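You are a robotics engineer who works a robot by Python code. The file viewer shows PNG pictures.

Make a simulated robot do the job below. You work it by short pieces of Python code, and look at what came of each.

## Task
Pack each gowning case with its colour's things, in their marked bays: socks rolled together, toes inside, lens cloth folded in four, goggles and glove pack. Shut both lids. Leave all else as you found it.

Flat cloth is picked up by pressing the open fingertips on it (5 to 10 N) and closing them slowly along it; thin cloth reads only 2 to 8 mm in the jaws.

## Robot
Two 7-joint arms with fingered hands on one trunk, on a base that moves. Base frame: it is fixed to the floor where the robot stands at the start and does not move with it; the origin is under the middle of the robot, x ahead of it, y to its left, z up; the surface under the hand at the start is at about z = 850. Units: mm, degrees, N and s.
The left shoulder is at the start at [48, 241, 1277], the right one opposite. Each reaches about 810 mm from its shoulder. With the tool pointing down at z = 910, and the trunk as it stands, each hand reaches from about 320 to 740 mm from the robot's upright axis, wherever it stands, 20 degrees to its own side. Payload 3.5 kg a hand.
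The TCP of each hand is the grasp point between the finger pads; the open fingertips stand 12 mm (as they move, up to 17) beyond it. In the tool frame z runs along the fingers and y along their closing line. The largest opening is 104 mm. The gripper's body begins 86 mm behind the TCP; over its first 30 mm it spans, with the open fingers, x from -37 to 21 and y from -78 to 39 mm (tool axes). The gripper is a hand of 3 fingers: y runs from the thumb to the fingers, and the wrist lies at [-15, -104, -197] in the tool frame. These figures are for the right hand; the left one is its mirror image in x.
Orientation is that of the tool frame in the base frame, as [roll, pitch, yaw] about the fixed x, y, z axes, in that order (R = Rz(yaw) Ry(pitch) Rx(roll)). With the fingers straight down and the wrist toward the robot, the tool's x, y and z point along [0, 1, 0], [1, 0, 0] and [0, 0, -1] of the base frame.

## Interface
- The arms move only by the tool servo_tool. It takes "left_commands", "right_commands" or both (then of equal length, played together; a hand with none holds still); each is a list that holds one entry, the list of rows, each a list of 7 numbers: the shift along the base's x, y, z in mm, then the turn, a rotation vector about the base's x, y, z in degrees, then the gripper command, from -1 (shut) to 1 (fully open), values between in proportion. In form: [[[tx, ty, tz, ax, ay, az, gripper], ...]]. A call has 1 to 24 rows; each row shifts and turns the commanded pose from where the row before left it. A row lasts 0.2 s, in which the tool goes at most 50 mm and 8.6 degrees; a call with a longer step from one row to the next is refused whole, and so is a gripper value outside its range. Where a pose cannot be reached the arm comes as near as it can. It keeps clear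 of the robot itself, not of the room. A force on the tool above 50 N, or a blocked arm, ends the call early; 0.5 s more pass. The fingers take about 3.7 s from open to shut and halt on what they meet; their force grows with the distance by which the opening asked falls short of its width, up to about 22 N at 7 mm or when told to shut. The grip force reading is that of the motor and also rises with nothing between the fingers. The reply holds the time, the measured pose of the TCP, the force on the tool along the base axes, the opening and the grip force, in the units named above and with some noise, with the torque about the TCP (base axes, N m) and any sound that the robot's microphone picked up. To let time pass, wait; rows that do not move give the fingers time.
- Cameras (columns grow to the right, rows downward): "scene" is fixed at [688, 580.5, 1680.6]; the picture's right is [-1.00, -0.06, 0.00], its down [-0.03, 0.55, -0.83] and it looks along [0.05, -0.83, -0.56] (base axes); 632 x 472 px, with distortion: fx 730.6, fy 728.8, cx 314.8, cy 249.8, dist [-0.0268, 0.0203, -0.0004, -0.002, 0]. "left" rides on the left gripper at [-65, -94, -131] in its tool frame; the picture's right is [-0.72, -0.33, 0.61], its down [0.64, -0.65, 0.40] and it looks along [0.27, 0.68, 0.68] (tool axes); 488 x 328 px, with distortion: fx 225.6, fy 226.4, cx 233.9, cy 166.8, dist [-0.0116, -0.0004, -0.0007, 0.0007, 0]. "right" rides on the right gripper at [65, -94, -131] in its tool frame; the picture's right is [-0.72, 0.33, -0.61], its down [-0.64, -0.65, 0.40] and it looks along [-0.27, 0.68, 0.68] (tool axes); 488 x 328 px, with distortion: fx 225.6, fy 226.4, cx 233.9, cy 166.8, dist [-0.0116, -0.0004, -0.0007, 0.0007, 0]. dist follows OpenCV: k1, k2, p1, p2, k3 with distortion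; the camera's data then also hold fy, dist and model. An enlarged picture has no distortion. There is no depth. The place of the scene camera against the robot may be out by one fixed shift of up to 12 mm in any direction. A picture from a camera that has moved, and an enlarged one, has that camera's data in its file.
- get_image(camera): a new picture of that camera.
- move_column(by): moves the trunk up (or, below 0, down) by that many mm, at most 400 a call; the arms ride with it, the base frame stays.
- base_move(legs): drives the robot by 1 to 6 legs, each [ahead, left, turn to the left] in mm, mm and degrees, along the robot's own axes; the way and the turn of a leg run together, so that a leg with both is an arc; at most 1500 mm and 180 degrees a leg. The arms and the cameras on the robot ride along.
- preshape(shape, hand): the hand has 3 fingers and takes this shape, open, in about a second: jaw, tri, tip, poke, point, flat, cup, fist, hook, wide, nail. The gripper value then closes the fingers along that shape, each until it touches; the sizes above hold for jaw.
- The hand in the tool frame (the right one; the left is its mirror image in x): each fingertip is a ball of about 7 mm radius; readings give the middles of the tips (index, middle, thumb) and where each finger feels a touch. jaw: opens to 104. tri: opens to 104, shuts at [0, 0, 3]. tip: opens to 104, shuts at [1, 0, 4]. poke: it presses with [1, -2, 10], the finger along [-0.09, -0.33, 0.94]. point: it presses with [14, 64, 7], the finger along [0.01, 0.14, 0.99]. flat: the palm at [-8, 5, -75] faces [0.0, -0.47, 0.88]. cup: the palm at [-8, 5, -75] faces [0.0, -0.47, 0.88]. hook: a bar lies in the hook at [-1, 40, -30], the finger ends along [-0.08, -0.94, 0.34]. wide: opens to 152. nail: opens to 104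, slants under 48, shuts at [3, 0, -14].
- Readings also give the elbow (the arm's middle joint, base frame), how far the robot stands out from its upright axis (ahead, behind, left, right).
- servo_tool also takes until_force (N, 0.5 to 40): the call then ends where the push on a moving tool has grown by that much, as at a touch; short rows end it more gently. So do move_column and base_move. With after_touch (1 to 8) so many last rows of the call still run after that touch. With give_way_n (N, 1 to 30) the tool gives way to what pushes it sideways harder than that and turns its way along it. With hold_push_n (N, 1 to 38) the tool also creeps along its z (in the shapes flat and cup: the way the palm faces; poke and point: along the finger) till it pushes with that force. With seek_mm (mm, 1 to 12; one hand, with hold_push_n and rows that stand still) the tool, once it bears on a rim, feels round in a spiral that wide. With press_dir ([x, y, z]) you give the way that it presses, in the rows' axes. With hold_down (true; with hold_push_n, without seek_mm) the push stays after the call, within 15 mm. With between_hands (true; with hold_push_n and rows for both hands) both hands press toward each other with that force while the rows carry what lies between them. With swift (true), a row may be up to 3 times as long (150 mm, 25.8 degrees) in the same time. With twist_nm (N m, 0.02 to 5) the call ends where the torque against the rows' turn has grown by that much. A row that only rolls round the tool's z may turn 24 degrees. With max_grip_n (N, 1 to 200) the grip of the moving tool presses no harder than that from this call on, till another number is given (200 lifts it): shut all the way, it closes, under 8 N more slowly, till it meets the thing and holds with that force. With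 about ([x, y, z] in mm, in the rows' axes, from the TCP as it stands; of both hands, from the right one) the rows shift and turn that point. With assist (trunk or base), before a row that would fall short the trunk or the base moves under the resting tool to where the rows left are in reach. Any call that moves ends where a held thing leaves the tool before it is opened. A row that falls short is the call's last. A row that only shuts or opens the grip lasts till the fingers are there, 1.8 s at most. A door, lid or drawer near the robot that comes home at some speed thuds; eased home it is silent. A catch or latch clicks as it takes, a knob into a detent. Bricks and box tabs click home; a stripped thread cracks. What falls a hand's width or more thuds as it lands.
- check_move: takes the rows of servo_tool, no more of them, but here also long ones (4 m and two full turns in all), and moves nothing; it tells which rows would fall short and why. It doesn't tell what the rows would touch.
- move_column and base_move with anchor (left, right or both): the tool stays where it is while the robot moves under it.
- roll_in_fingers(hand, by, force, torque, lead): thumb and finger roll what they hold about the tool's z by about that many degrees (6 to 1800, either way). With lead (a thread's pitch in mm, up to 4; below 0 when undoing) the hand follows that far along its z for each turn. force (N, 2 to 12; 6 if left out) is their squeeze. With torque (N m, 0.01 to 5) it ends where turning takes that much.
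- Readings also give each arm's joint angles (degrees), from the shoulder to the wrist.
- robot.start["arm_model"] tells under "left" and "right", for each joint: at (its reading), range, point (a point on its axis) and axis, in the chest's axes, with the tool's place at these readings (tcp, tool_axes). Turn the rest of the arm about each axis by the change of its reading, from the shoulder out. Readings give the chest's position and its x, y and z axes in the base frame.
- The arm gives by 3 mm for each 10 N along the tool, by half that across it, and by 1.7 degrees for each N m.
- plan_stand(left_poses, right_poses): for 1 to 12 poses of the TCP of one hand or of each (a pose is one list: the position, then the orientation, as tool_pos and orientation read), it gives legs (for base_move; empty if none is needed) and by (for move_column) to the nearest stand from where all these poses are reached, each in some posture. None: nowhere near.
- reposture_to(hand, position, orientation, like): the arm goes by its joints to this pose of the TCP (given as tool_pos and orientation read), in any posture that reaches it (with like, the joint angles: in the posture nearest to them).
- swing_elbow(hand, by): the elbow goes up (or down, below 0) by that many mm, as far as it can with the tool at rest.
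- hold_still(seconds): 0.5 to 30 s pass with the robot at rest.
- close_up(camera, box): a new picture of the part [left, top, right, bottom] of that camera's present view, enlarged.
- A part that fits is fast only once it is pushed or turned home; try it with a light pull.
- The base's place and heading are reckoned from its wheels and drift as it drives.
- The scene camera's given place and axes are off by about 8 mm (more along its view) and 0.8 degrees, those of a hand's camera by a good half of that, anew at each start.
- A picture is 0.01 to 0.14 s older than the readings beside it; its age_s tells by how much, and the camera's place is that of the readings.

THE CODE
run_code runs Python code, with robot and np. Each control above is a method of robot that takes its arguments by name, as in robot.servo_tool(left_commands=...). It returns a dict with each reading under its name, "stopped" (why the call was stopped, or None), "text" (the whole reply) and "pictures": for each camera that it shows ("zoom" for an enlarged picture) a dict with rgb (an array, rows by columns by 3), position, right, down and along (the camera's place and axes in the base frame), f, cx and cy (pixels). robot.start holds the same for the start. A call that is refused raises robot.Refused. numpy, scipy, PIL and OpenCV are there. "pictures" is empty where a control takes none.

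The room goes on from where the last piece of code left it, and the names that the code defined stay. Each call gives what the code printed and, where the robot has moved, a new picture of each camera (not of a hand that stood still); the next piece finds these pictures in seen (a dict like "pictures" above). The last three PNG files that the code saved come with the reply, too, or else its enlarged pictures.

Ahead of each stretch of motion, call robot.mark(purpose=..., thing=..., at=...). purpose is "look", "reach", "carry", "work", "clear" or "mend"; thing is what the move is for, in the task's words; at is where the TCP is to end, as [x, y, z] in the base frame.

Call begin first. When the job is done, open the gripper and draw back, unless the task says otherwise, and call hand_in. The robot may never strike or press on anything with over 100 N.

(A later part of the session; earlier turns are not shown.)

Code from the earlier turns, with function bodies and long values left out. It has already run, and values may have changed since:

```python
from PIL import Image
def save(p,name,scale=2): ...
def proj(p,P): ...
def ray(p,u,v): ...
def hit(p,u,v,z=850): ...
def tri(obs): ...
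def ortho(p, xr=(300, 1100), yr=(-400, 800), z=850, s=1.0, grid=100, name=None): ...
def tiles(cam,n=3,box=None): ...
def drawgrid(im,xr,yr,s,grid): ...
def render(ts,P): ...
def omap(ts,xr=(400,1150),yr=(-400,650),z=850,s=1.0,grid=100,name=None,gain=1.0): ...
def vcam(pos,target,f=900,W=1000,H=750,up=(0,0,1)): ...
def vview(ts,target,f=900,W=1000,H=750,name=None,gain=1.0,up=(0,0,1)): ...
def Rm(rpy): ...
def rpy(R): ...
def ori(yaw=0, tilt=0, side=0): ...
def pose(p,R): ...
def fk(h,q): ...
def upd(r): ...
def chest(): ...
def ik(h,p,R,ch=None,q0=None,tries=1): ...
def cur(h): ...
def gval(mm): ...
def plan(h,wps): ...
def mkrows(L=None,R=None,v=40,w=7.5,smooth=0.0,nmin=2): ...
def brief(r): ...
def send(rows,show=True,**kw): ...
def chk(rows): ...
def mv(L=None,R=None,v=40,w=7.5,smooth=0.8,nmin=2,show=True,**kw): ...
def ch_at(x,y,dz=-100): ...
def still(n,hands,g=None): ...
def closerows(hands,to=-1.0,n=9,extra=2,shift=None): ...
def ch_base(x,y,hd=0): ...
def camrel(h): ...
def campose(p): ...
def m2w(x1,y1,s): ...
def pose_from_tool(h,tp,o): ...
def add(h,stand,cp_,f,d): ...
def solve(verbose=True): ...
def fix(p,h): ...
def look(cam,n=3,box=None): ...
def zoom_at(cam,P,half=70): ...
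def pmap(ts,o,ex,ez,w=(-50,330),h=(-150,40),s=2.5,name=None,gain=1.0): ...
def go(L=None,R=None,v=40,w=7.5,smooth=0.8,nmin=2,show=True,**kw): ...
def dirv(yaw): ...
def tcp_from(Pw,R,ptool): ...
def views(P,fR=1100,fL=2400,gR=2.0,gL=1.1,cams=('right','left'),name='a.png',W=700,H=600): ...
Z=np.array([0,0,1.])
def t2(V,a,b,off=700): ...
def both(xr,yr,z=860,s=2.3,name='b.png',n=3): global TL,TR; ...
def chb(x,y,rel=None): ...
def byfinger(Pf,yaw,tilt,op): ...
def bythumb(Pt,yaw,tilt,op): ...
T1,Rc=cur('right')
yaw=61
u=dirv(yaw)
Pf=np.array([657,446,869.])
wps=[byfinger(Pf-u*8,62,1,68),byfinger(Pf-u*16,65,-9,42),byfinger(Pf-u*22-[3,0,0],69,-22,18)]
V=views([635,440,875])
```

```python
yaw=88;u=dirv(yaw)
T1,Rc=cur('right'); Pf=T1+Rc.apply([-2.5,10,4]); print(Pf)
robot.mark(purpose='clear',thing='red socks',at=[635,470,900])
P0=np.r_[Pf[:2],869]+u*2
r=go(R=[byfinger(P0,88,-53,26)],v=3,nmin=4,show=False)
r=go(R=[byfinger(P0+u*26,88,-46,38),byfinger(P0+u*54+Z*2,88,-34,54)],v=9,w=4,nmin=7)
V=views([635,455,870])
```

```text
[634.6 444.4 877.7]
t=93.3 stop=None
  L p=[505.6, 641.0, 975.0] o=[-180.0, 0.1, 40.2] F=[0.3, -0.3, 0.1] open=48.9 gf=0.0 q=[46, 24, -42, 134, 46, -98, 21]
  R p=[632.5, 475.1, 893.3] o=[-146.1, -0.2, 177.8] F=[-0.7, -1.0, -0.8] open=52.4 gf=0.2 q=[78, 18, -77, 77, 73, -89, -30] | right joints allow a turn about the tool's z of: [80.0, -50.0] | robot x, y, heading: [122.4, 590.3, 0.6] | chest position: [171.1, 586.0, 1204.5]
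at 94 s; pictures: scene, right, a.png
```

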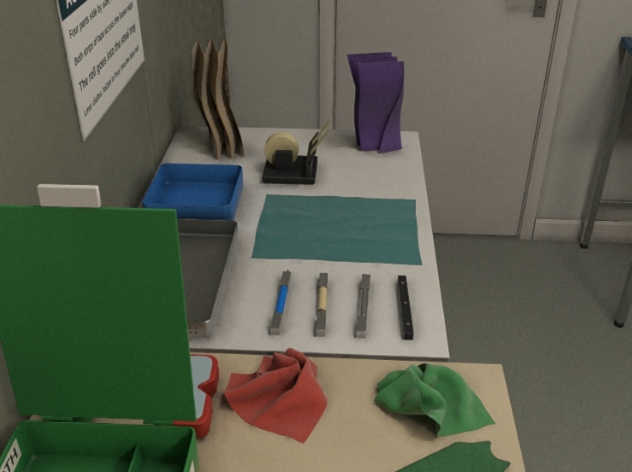

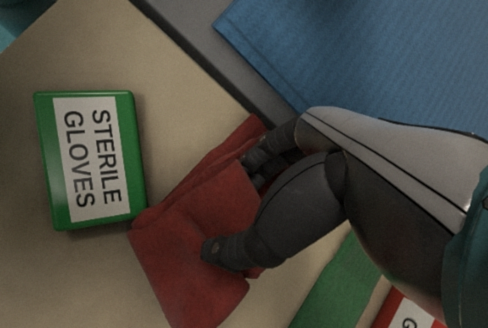

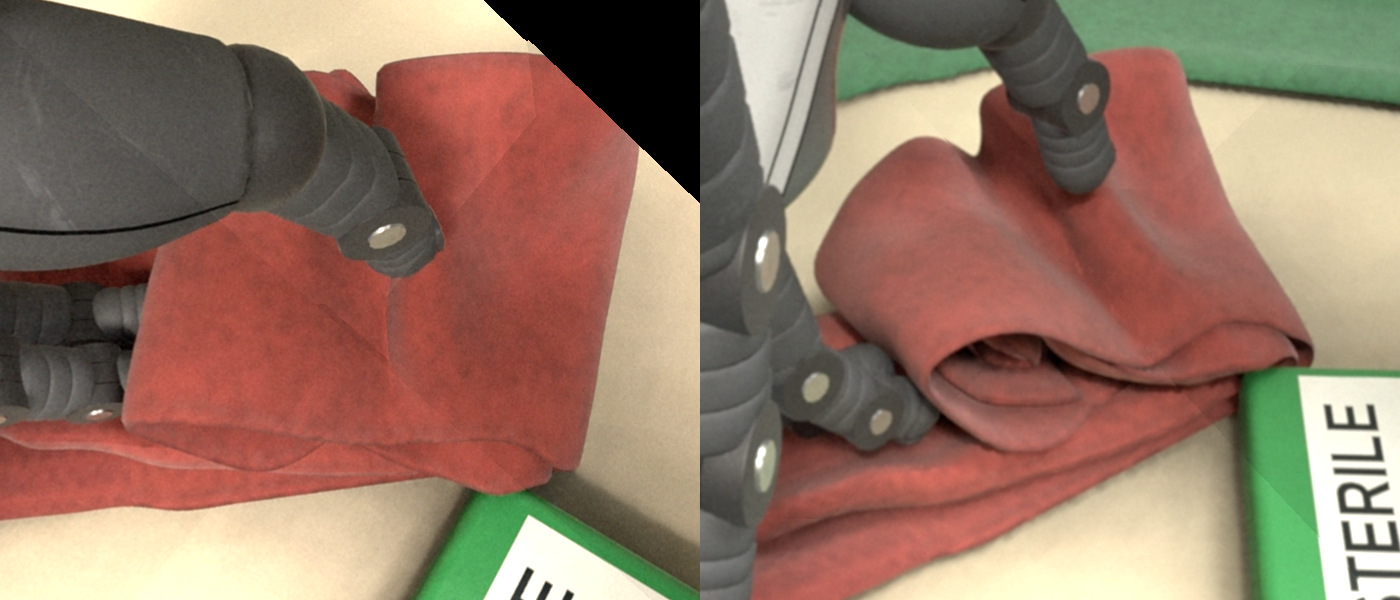

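```python
print('front',t2(V,(124,420),(932,375)),'foldA',t2(V,(580,468),(1312,362)),'bottom',t2(V,(270,470),(1020,450)))
for nm,uv,z in (('far core',(325,72),885),('far A',(380,65),885),('valley',(392,280),872),('valley2',(392,360),872)): print(nm,hit(V['right'],*uv,z=z))
Image.fromarray(np.hstack([pmap(look('left',3,(170,0,340,190)),[612,350,850],[0,1,0],[0,0,1],w=(0,230),h=(-10,70),s=4)])).save('c.png')
both((520,760),(340,620),z=880,s=2.5)
```

```text
front ([613.6, 508.4, 888.0], 0.1) foldA ([586.1, 410.5, 855.6], 1.6) bottom ([605.0, 485.7, 858.0], 4.6)
far core [690.  448.4 885. ]
far A [688.8 434.5 885. ]
valley [637.  444.1 872. ]
valley2 [617.5 449.1 872. ]
at 94 s; pictures: c.png, b.png
```

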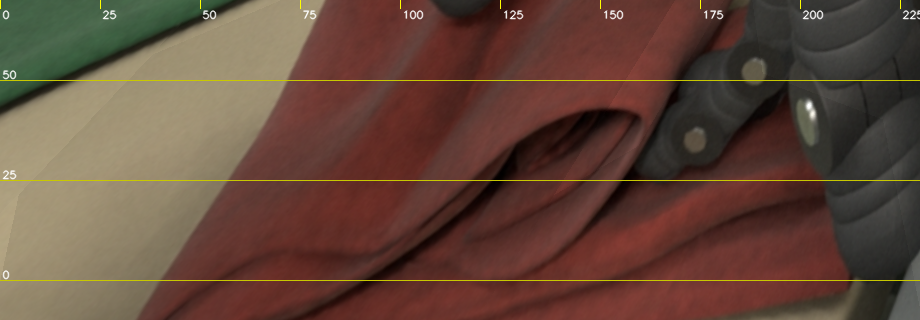

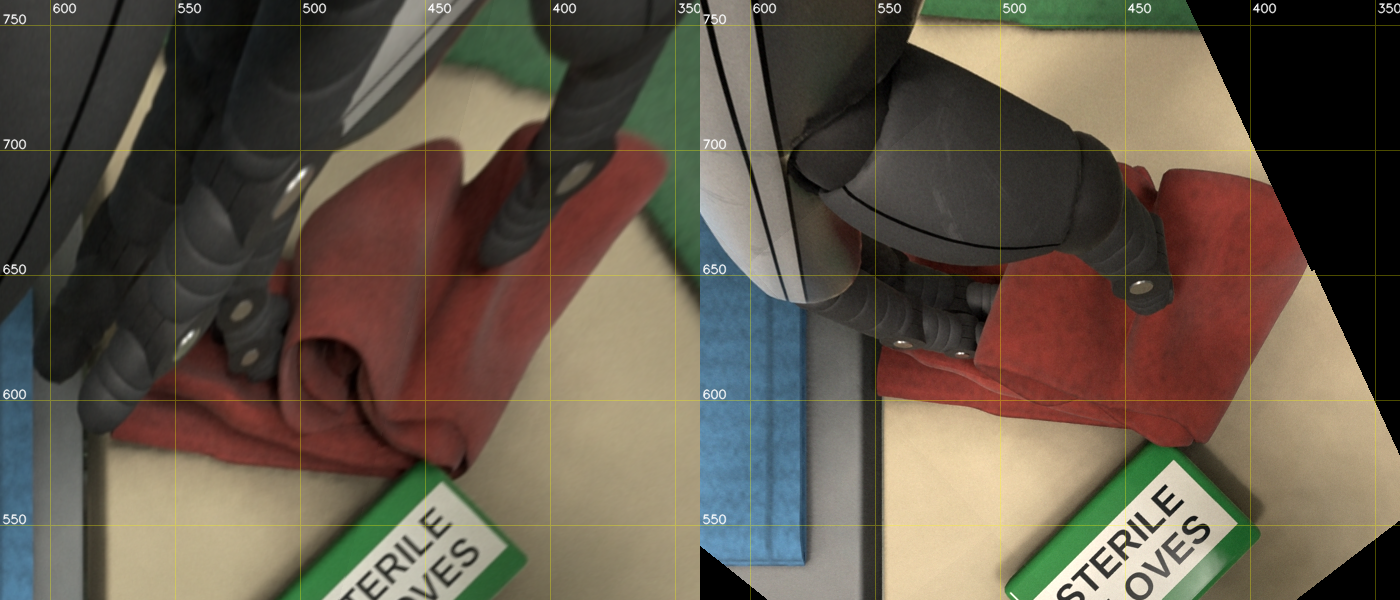

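```python
T1,Rc=cur('right'); Pf=T1+Rc.apply([-2.5,33,4]); print(Pf)
yaw=76;u=dirv(yaw)
Pg=np.array([651,479,888.])
robot.mark(purpose='reach',thing='red socks (roll)',at=[646,456,882])
r=go(R=[byfinger(Pf+[0,12,5],88,-31,52),byfinger([642,508,908],84,-15,44),byfinger(Pg+Z*26,yaw,18,38),byfinger(Pg,yaw,20,38)],v=14,w=7.5,smooth=0.5)
V=views([645,460,875],name='b.png')
robot.mark(purpose='work',thing='red socks (roll)',at=[648,462,878])
r=send(closerows(['right'],n=7,extra=2,shift={'right':u*6-Z*5}))
V=views([645,460,875])
```

```text
[635.9 500.1 871.6]
t=96.1 stop=None
  L p=[505.3, 640.7, 975.3] o=[-180.0, 0.1, 40.2] F=[0.6, 0.3, -0.1] open=48.9 gf=0.1 q=[46, 24, -42, 134, 46, -98, 21]
  R p=[642.6, 454.7, 883.1] o=[160.0, 0.3, 166.0] F=[-0.9, 0.7, 1.0] open=39.4 gf=0.2 q=[49, 42, -49, 87, 102, -53, -58] | right joints allow a turn about the tool's z of: [140.0, -130.0] | robot x, y, heading: [122.4, 590.2, 0.6] | chest position: [171.1, 585.9, 1204.2]
t=98.1 stop=None
  L p=[505.3, 640.6, 975.2] o=[-180.0, 0.1, 40.2] F=[0.5, 0.2, -0.1] open=48.9 gf=0.0 q=[46, 24, -42, 134, 46, -98, 21]
  R p=[643.7, 459.9, 878.1] o=[160.1, 0.3, 166.0] F=[-1.9, 0.2, 2.1] open=10.0 gf=21.7 q=[49, 41, -50, 86, 101, -53, -58] | left_mean force: [0.63, 0.13, -0.04] | right_mean force: [-1.28, 0.05, 1.78] | right joints allow a turn about the tool's z of: [140.0, -130.0] | robot x, y, heading: [122.4, 590.2, 0.6] | chest position: [171.0, 585.9, 1204.2]
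at 98 s; pictures: scene, right, b.png, a.png
```

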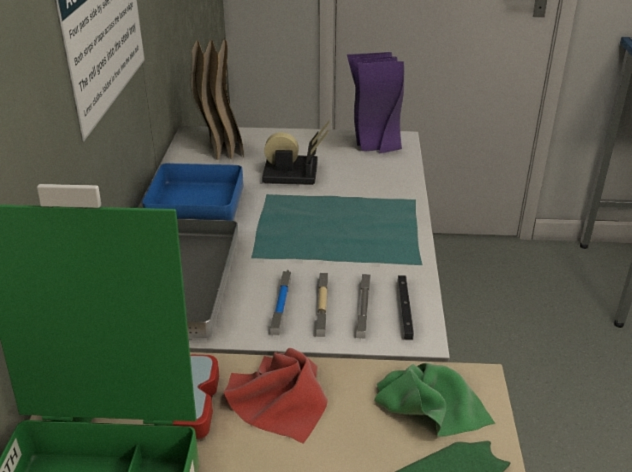

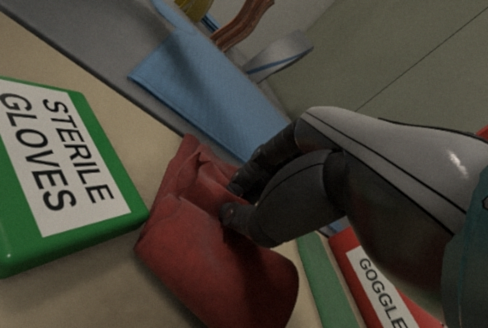

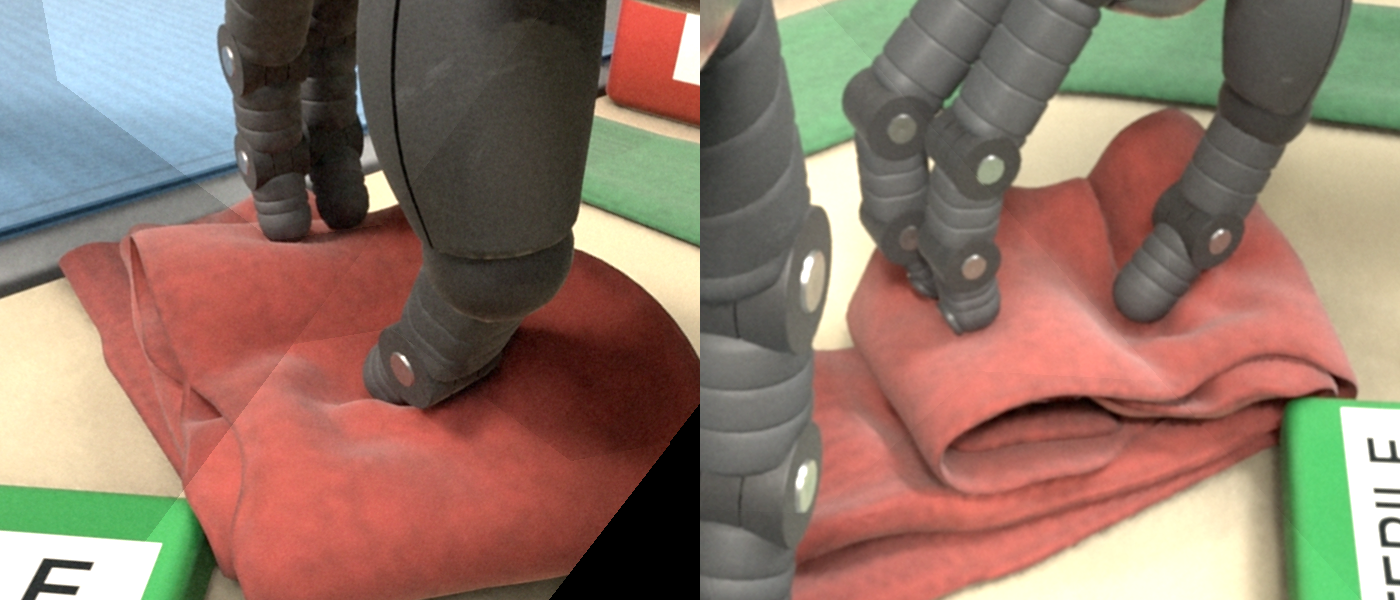

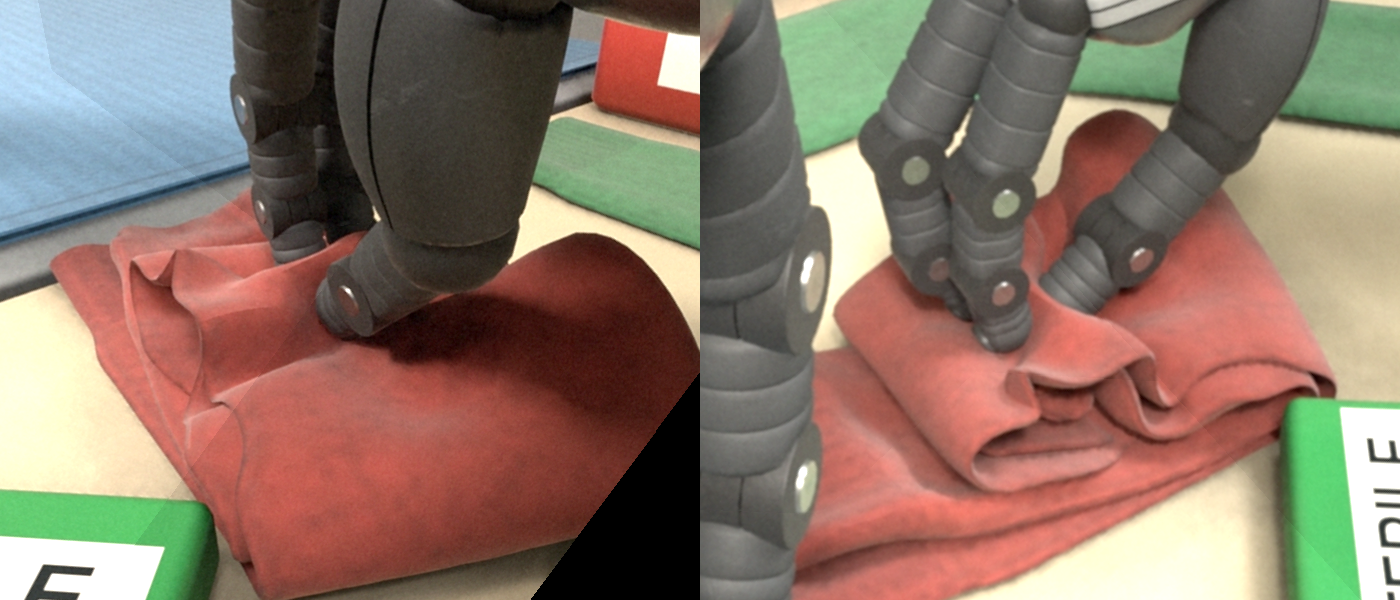

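```python
T1,Rc=cur('right'); Pt=T1+Rc.apply([0,-8,2]); print(Pt)
Pt0=np.array([639,441,871.])
robot.mark(purpose='mend',thing='red socks (roll)',at=[648,478,872])
r=go(R=[bythumb(Pt0+u*6+Z*2,yaw,26,30),bythumb(Pt0,yaw,23,68)],v=3,w=2,nmin=11,show=False)
r=go(R=[bythumb(Pt0,yaw,0,68)],v=8,w=5,nmin=4)
V=views([645,465,875],name='b.png')
robot.mark(purpose='work',thing='red socks (roll)',at=[645,465,872])
r=go(R=[bythumb(Pt0+u*5,yaw,2,42),bythumb(Pt0+u*10+Z*0,yaw,6,18)],v=2.5,w=2,nmin=12)
r=send(closerows(['right'],to=gval(12),n=2,extra=1))
V=views([645,460,875])
```

```text
[642.1 453.3 873.5]
t=102.5 stop=None
  L p=[505.3, 640.7, 975.1] o=[-180.0, 0.1, 40.2] F=[0.8, 0.1, -0.3] open=48.9 gf=0.1 q=[46, 24, -42, 134, 46, -98, 21]
  R p=[649.5, 480.7, 873.6] o=[179.9, -0.3, 165.8] F=[-0.3, 0.1, 0.4] open=68.2 gf=0.1 q=[64, 34, -63, 85, 83, -62, -36] | right joints allow a turn about the tool's z of: [120.0, -80.0] | robot x, y, heading: [122.4, 590.2, 0.6] | chest position: [171.2, 585.8, 1203.9]
t=105.4 stop=None
  L p=[505.4, 640.7, 975.2] o=[-180.0, 0.1, 40.2] F=[0.4, 0.0, 0.2] open=48.9 gf=0.1 q=[46, 24, -42, 134, 46, -98, 21]
  R p=[645.5, 466.2, 875.9] o=[174.0, 0.0, 166.0] F=[-0.7, 1.4, 0.0] open=15.4 gf=3.8 q=[59, 38, -59, 87, 88, -58, -42] | right joints allow a turn about the tool's z of: [200.0, -130.0] | robot x, y, heading: [122.4, 590.3, 0.6] | chest position: [171.2, 585.9, 1204.0]
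t=106.7 stop=None
  L p=[505.4, 640.7, 975.2] o=[-180.0, 0.1, 40.2] F=[0.8, -0.2, 0.0] open=48.9 gf=0.1 q=[46, 24, -42, 134, 46, -98, 21]
  R p=[645.4, 466.0, 875.7] o=[174.0, 0.0, 165.9] F=[-0.5, 1.4, -0.3] open=13.7 gf=6.4 q=[59, 38, -59, 87, 88, -58, -42] | left_mean force: [0.63, 0.09, -0.12] | right_mean force: [-0.45, 1.4, -0.11] | right joints allow a turn about the tool's z of: [200.0, -130.0] | robot x, y, heading: [122.4, 590.2, 0.6] | chest position: [171.2, 585.9, 1204.0]
at 107 s; pictures: scene, right, b.png, a.png
```

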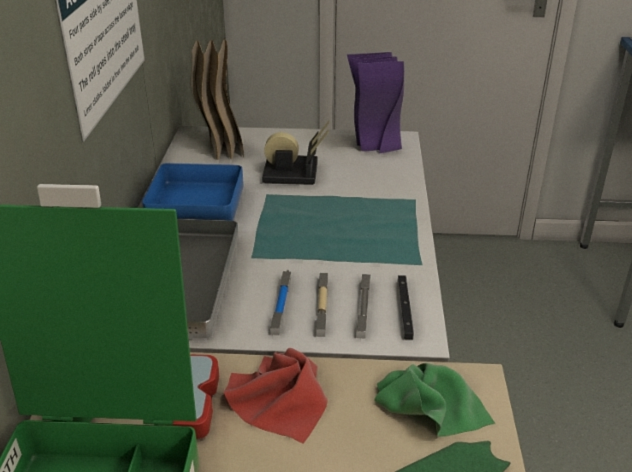

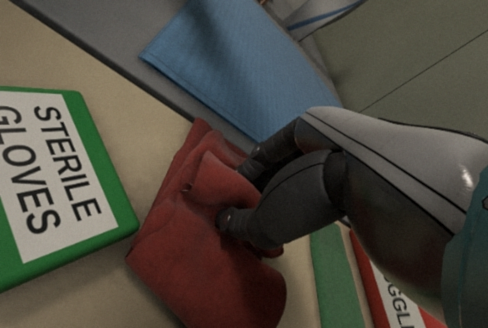

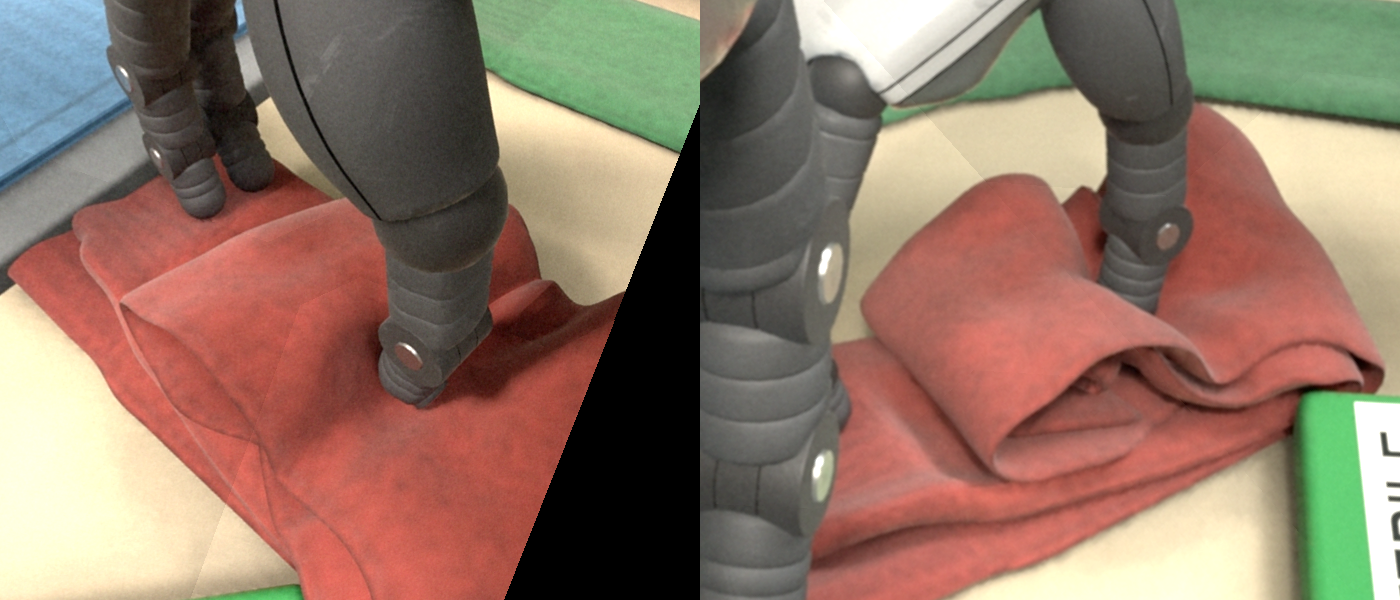

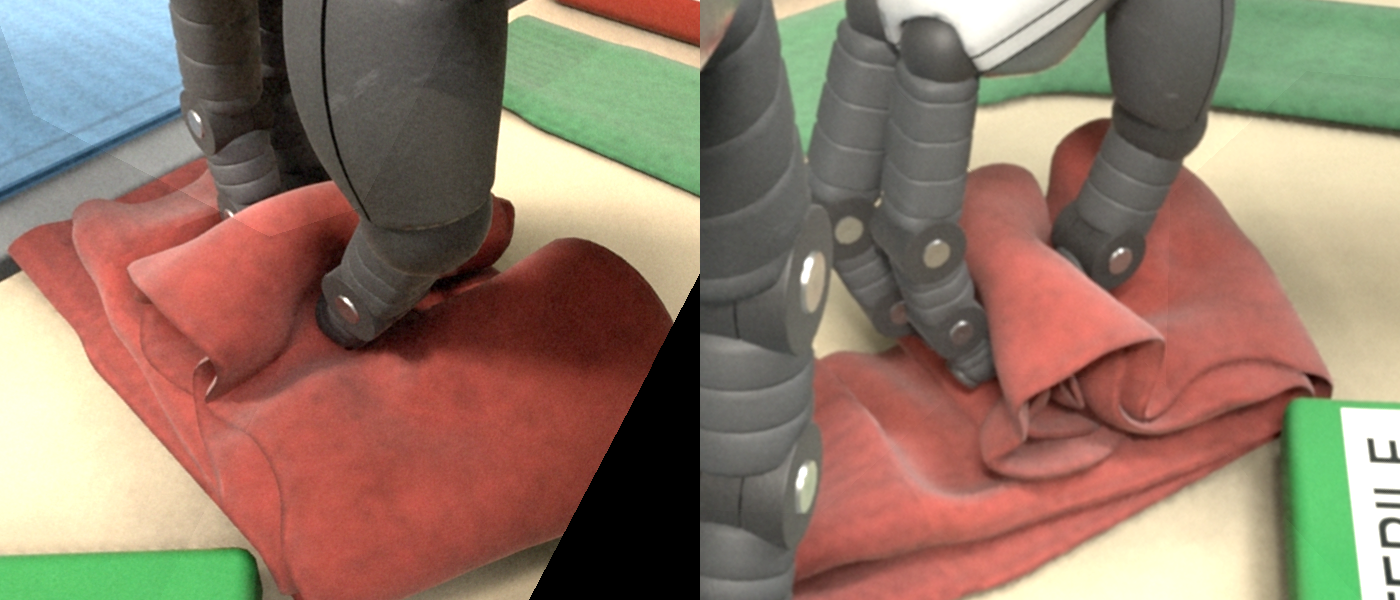

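```python
robot.mark(purpose='work',thing='red socks (roll)',at=[628,400,890])
r=send(closerows(['right'],to=gval(9),n=1,extra=1),show=False)
r=go(R=[([643,460,898],ori(76,-6)),([636,432,920],ori(75,-24)),([628,402,918],ori(73,-42)),([626,398,890],ori(73,-55))],v=12,w=6)
V=views([630,410,875])
```

```text
t=110.5 stop=None
  L p=[505.4, 640.7, 975.3] o=[-180.0, 0.1, 40.2] F=[0.7, 0.2, -0.2] open=48.9 gf=0.1 q=[46, 24, -42, 134, 46, -98, 21]
  R p=[625.7, 397.9, 889.7] o=[-124.9, -0.1, 162.8] F=[-0.1, -2.8, 0.0] open=9.0 gf=1.3 q=[80, 16, -83, 68, 68, -102, -21] | right joints allow a turn about the tool's z of: [80.0, -40.0] | robot x, y, heading: [122.4, 590.2, 0.6] | chest position: [171.3, 585.9, 1204.0]
at 111 s; pictures: scene, right, a.png
```

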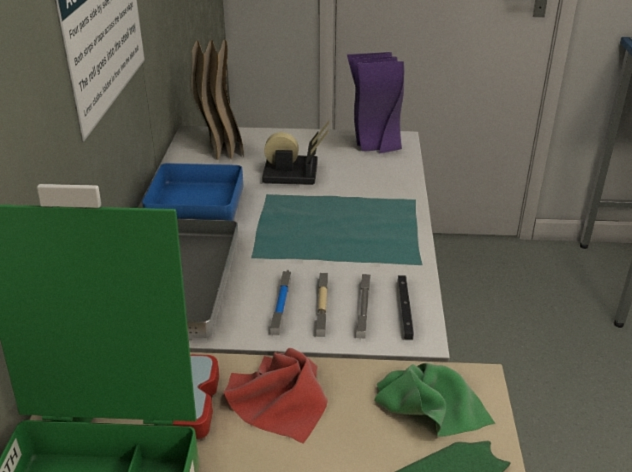

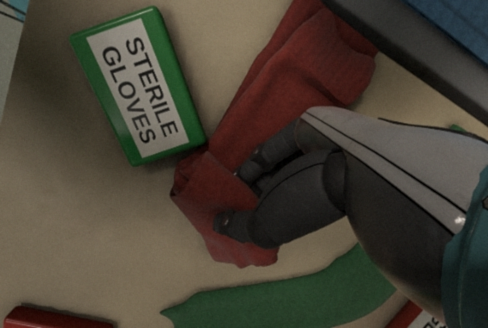

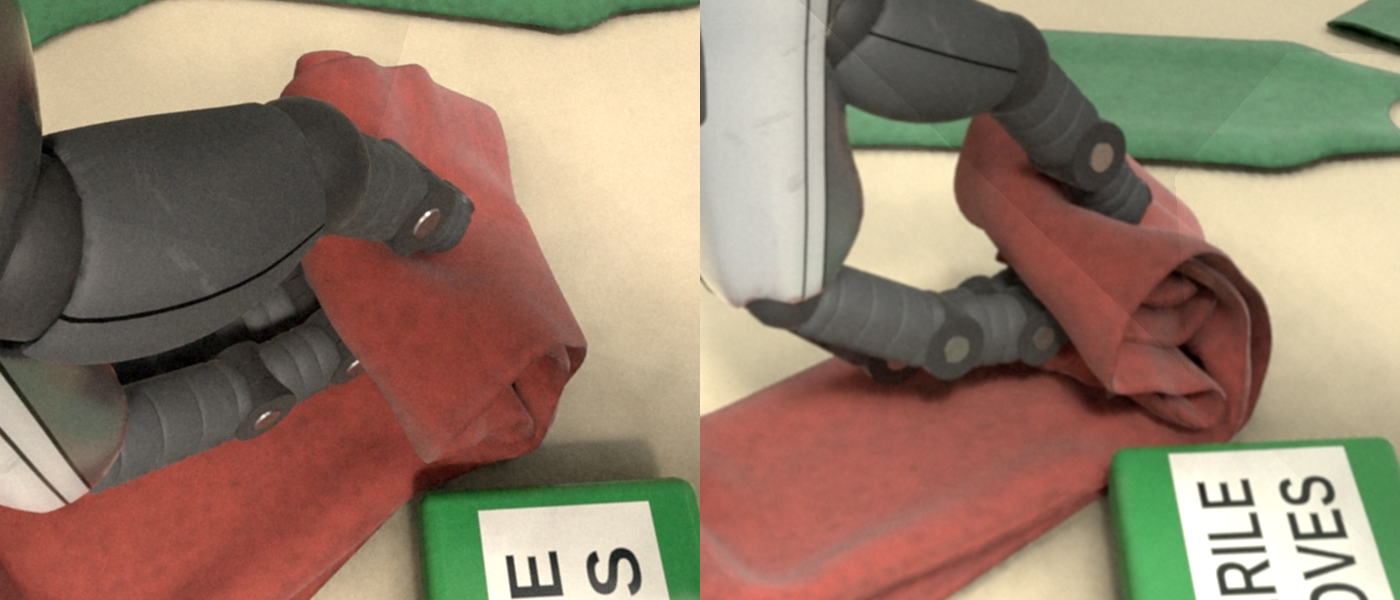

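```python
yaw=73;u=dirv(yaw)
T1,Rc=cur('right'); Pt=T1+Rc.apply([0,-11,2]); print(Pt,T1+Rc.apply([-2.5,11,4]))
robot.mark(purpose='work',thing='red socks (roll)',at=[640,445,885])
w=[bythumb(Pt+u*6+Z*1,73,-42,28),bythumb(Pt+u*18+Z*0+[3,0,0],75,-29,44),bythumb(Pt+u*32-Z*2+[5,0,0],77,-21,56)]
for a in w: print(a[0]+a[1].apply([-2.5,(a[2]+14)/2,4]))
r=go(R=w,v=5,w=3.5,nmin=11)
V=views([635,430,875])
```

```text
[623.4 390.3 897.6] [629.  400.  878.4]
[636.4 424.5 869.7]
[647.  455.4 868.6]
[654.8 483.7 869.6]
t=113.7 stop=None
  L p=[505.4, 640.8, 975.2] o=[-180.0, 0.1, 40.2] F=[0.4, -0.7, -0.4] open=48.9 gf=0.1 q=[46, 24, -42, 134, 46, -98, 21]
  R p=[645.0, 453.6, 885.5] o=[-159.0, 0.4, 167.1] F=[-0.6, -0.8, 0.3] open=54.9 gf=0.0 q=[73, 28, -71, 81, 75, -79, -27] | right joints allow a turn about the tool's z of: [180.0, -60.0] | robot x, y, heading: [122.4, 590.3, 0.6] | chest position: [171.0, 586.0, 1204.9]
at 114 s; pictures: scene, right, a.png
```

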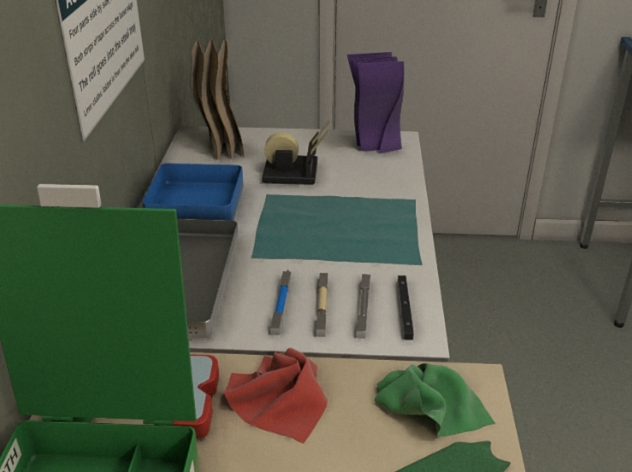

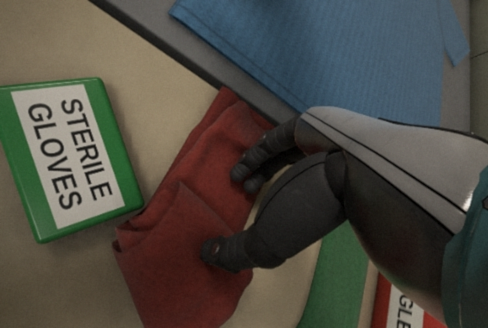

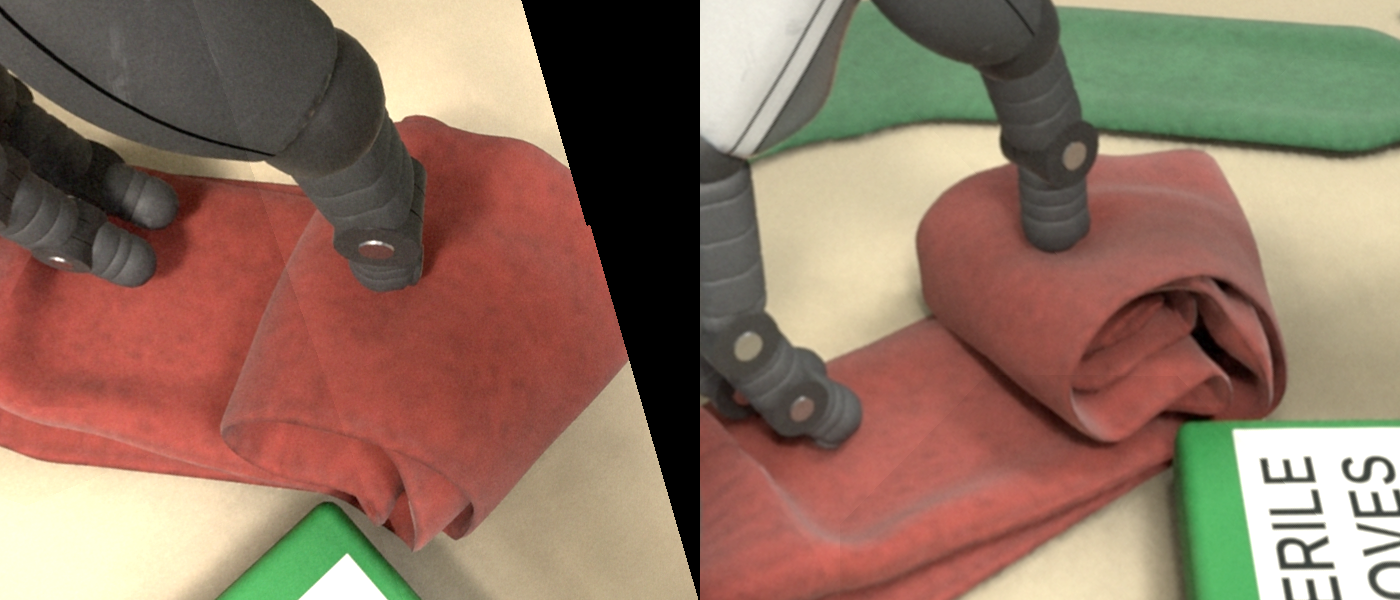

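```python
print('back',t2(V,(468,538),(1278,408)),'front',t2(V,(222,432),(1072,385)))
for nm,uv,z in (('back mid',(625,362),865),('front mid',(290,255),878),('far',(415,118),880)): print(nm,hit(V['right'],*uv,z=z))
both((520,760),(340,620),z=872,s=2.5)
```

```text
back ([584.2, 399.7, 852.4], 2.0) front ([601.1, 456.8, 881.0], 0.8)
back mid [625.6 360.9 865. ]
front mid [644.9 445.1 878. ]
far [684.6 415.4 880. ]
at 114 s; pictures: b.png
```

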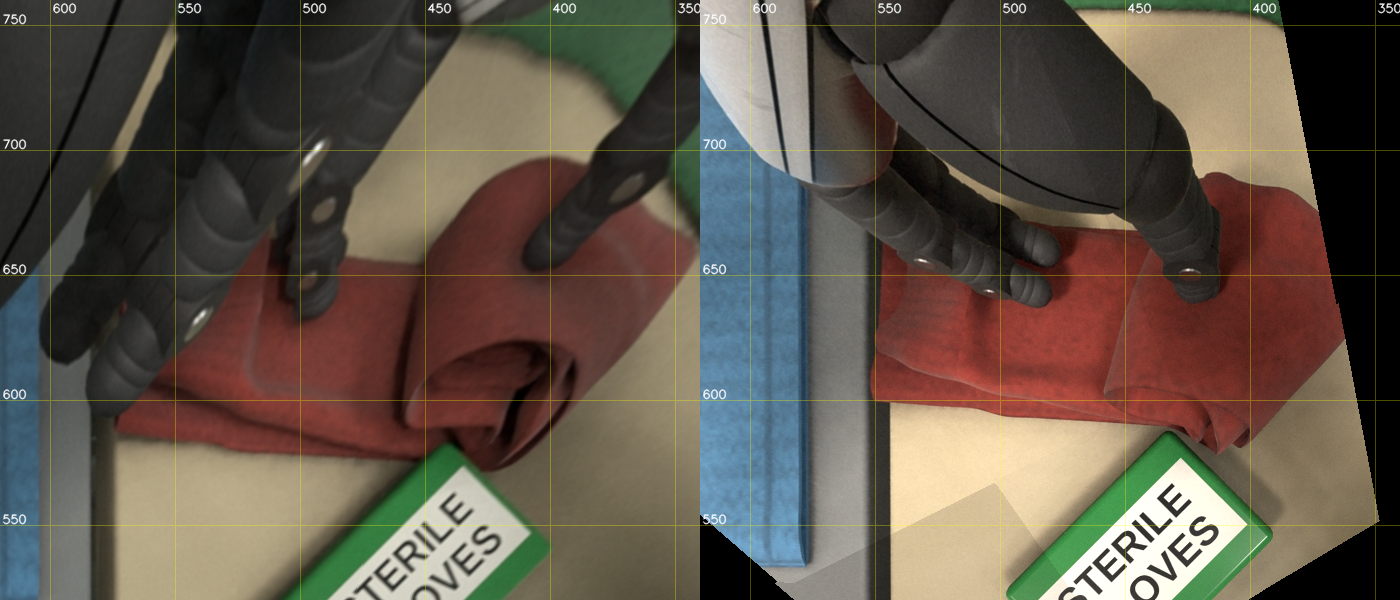

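```python
yaw=76;u=dirv(yaw)
T1,Rc=cur('right'); Pt=T1+Rc.apply([0,-35,3]); print(Pt)
Pb=np.array([621,349,859.])
robot.mark(purpose='reach',thing='red socks (roll)',at=[634,402,872])
r=go(R=[bythumb(Pt+Z*14,77,-19,62),bythumb([626,372,908],yaw,-8,86),bythumb(Pb+Z*36,yaw,2,94),bythumb(Pb,yaw,11,94)],v=9,w=4,smooth=0.5,nmin=10)
V=views([635,410,875],name='b.png')
robot.mark(purpose='work',thing='red socks (roll)',at=[637,415,868])
r=go(R=[bythumb(Pb+u*22,yaw,13,62),bythumb(Pb+u*42+Z*2,yaw,15,34),bythumb(Pb+u*54+Z*5,yaw,15,14)],v=2,w=2,nmin=15,smooth=0.3,show=False)
r=send(closerows(['right'],to=gval(10),n=2,extra=1))
V=views([635,415,875])
```

```text
[637.4 420.7 895.2]
t=116.6 stop=None
  L p=[505.4, 640.6, 975.2] o=[-180.0, 0.1, 40.2] F=[-0.2, -0.1, 0.0] open=48.9 gf=0.1 q=[46, 24, -42, 134, 46, -98, 21]
  R p=[634.5, 400.1, 872.7] o=[169.0, -0.1, 166.2] F=[-0.4, 1.1, 0.4] open=95.0 gf=0.0 q=[54, 48, -54, 87, 101, -57, -56] | right joints allow a turn about the tool's z of: [200.0, -130.0] | robot x, y, heading: [122.4, 590.3, 0.6] | chest position: [171.3, 585.9, 1203.7]
t=121.2 stop=None
  L p=[505.3, 640.7, 975.2] o=[-180.0, 0.1, 40.2] F=[0.4, 0.2, 0.0] open=48.9 gf=0.0 q=[46, 24, -42, 134, 46, -98, 21]
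  R p=[636.0, 413.6, 870.7] o=[165.3, 0.2, 165.8] F=[-0.6, 0.3, 1.3] open=9.9 gf=5.6 q=[51, 47, -52, 87, 103, -55, -59] | left_mean force: [0.08, 0.03, 0.0] | right_mean force: [-0.66, 0.52, 0.64] | right joints allow a turn about the tool's z of: [200.0, -130.0] | robot x, y, heading: [122.4, 590.2, 0.6] | chest position: [171.2, 585.9, 1203.7]
at 121 s; pictures: scene, right, b.png, a.png
```

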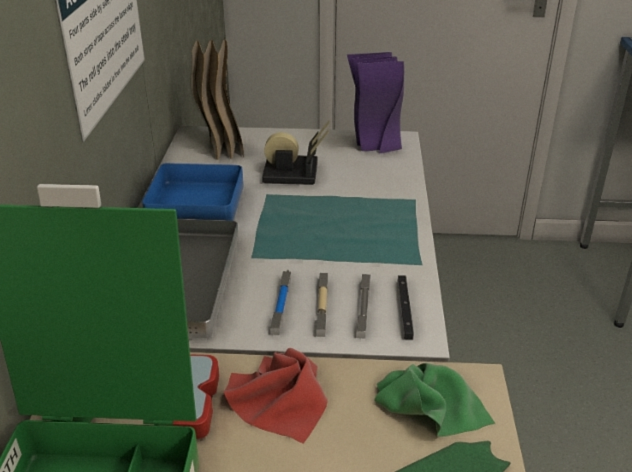

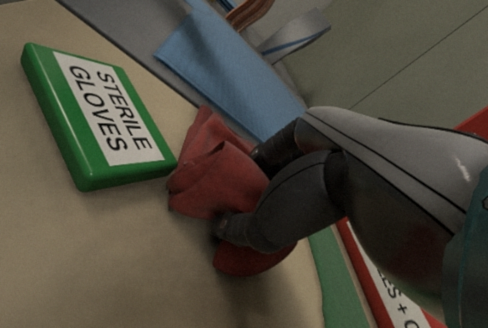

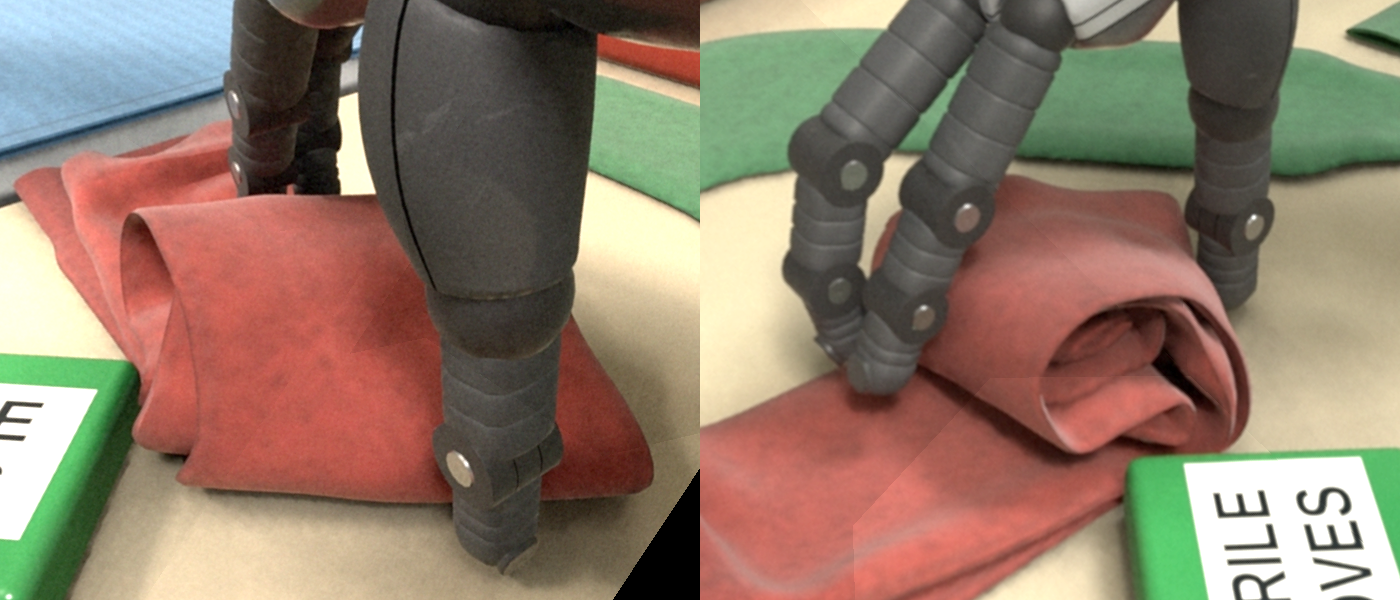

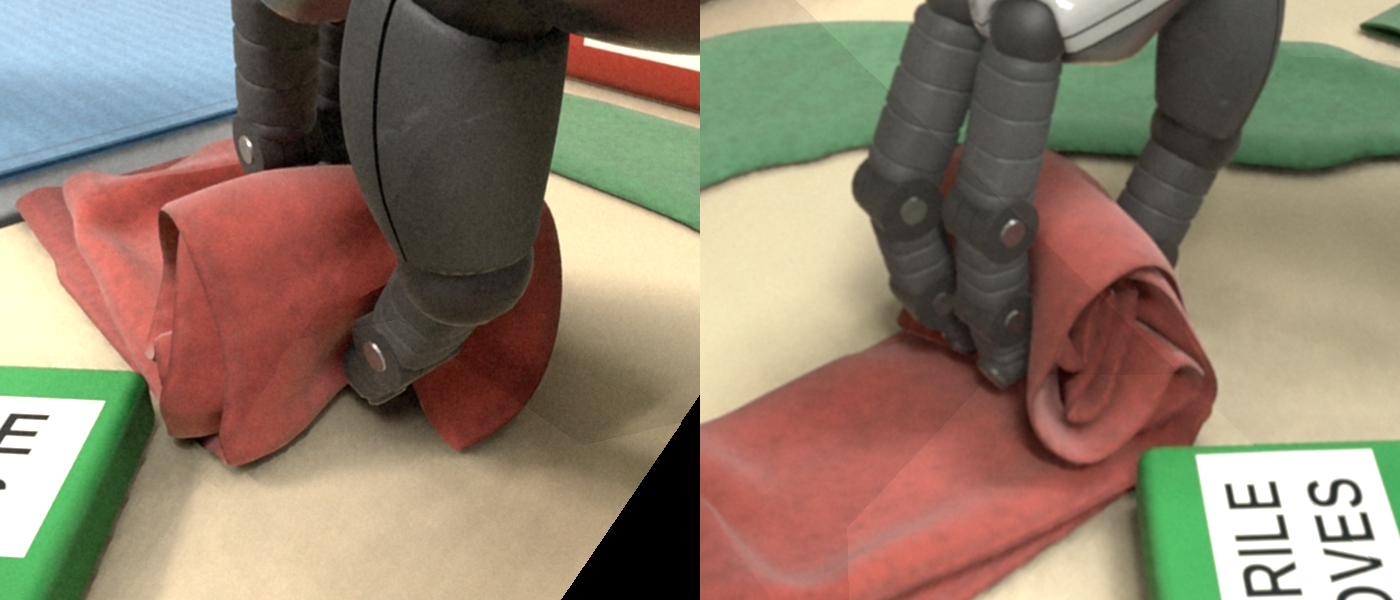

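```python
robot.mark(purpose='work',thing='red socks (roll)',at=[636,452,890])
r=go(R=[([637,418,888],ori(78,0)),([637,432,900],ori(82,-28)),([636,452,890],ori(87,-56))],v=10,w=6)
V=views([635,460,875])
```

```text
t=124.4 stop=None
  L p=[505.4, 640.7, 975.3] o=[-180.0, 0.1, 40.2] F=[0.3, 0.2, 0.1] open=48.9 gf=0.0 q=[46, 24, -42, 134, 46, -98, 21]
  R p=[636.7, 452.5, 889.5] o=[-124.1, -0.3, 176.9] F=[-0.7, -1.7, -0.5] open=9.2 gf=0.6 q=[82, 7, -87, 63, 67, -100, -30] | right joints allow a turn about the tool's z of: [50.0, -30.0] | robot x, y, heading: [122.4, 590.2, 0.6] | chest position: [171.1, 586.0, 1204.5]
at 125 s; pictures: scene, right, a.png
```

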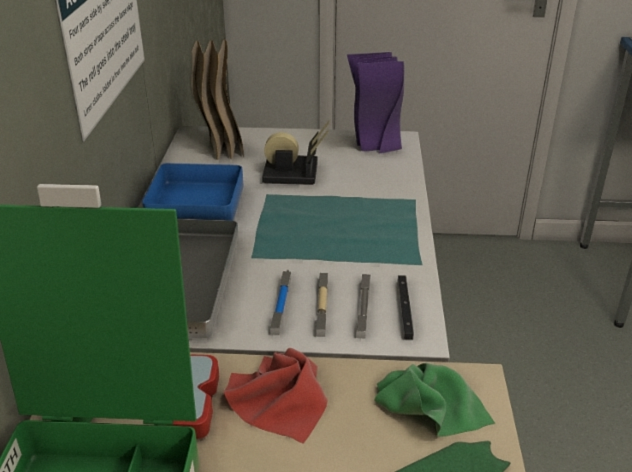

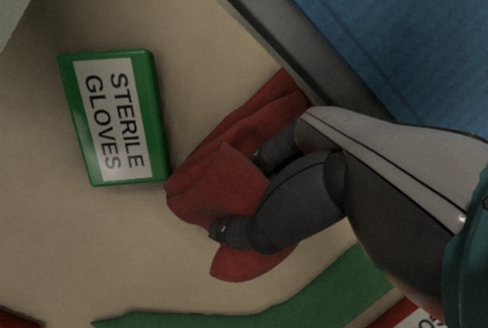

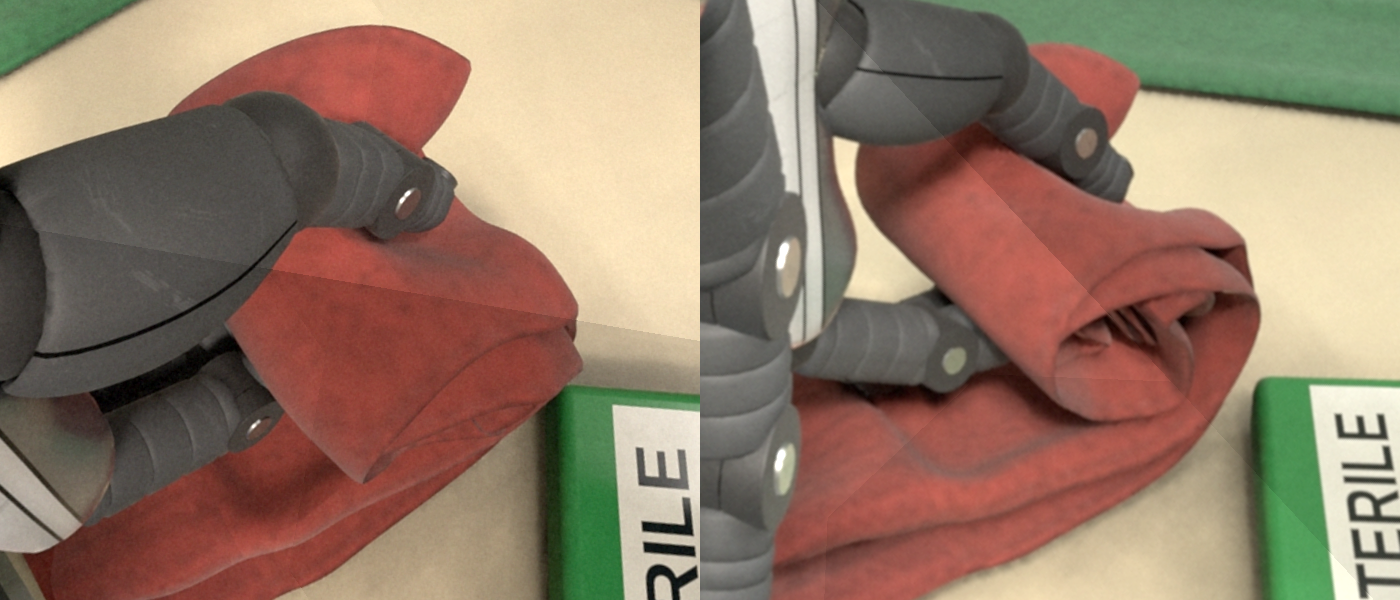

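```python
yaw=87;u=dirv(yaw)
T1,Rc=cur('right'); Pt=T1+Rc.apply([0,-11,2]); print(Pt,T1+Rc.apply([-2.5,11,4]))
robot.mark(purpose='work',thing='red socks (roll)',at=[640,490,885])
w=[bythumb(Pt+u*5+Z*2,yaw,-44,27),bythumb(Pt+u*12+Z*2,yaw,-31,43),bythumb(Pt+u*20+Z*1,yaw,-23,58)]
for a in w: print(a[0]+a[1].apply([-2.5,(a[2]+14)/2,4]))
r=go(R=w,v=5,w=3.5,nmin=11)
V=views([638,475,875]); both((520,760),(340,620),z=872,s=2.5)
```

```text
[636.3 444.7 897.5] [639.3 455.2 878.1]
[640.6 478.3 870.3]
[642.  504.8 869.3]
[643.3 530.3 869.4]
t=127.5 stop=None
  L p=[505.4, 640.7, 975.2] o=[-180.0, 0.1, 40.2] F=[0.1, 0.0, -0.1] open=48.9 gf=0.0 q=[46, 24, -42, 134, 46, -98, 21]
  R p=[638.4, 499.0, 887.2] o=[-157.3, 0.1, 176.9] F=[0.2, -0.5, -0.5] open=55.6 gf=0.1 q=[76, 20, -73, 78, 76, -81, -32] | right joints allow a turn about the tool's z of: [90.0, -50.0] | robot x, y, heading: [122.4, 590.3, 0.6] | chest position: [171.3, 585.9, 1203.6]
at 128 s; pictures: scene, right, a.png, b.png
```

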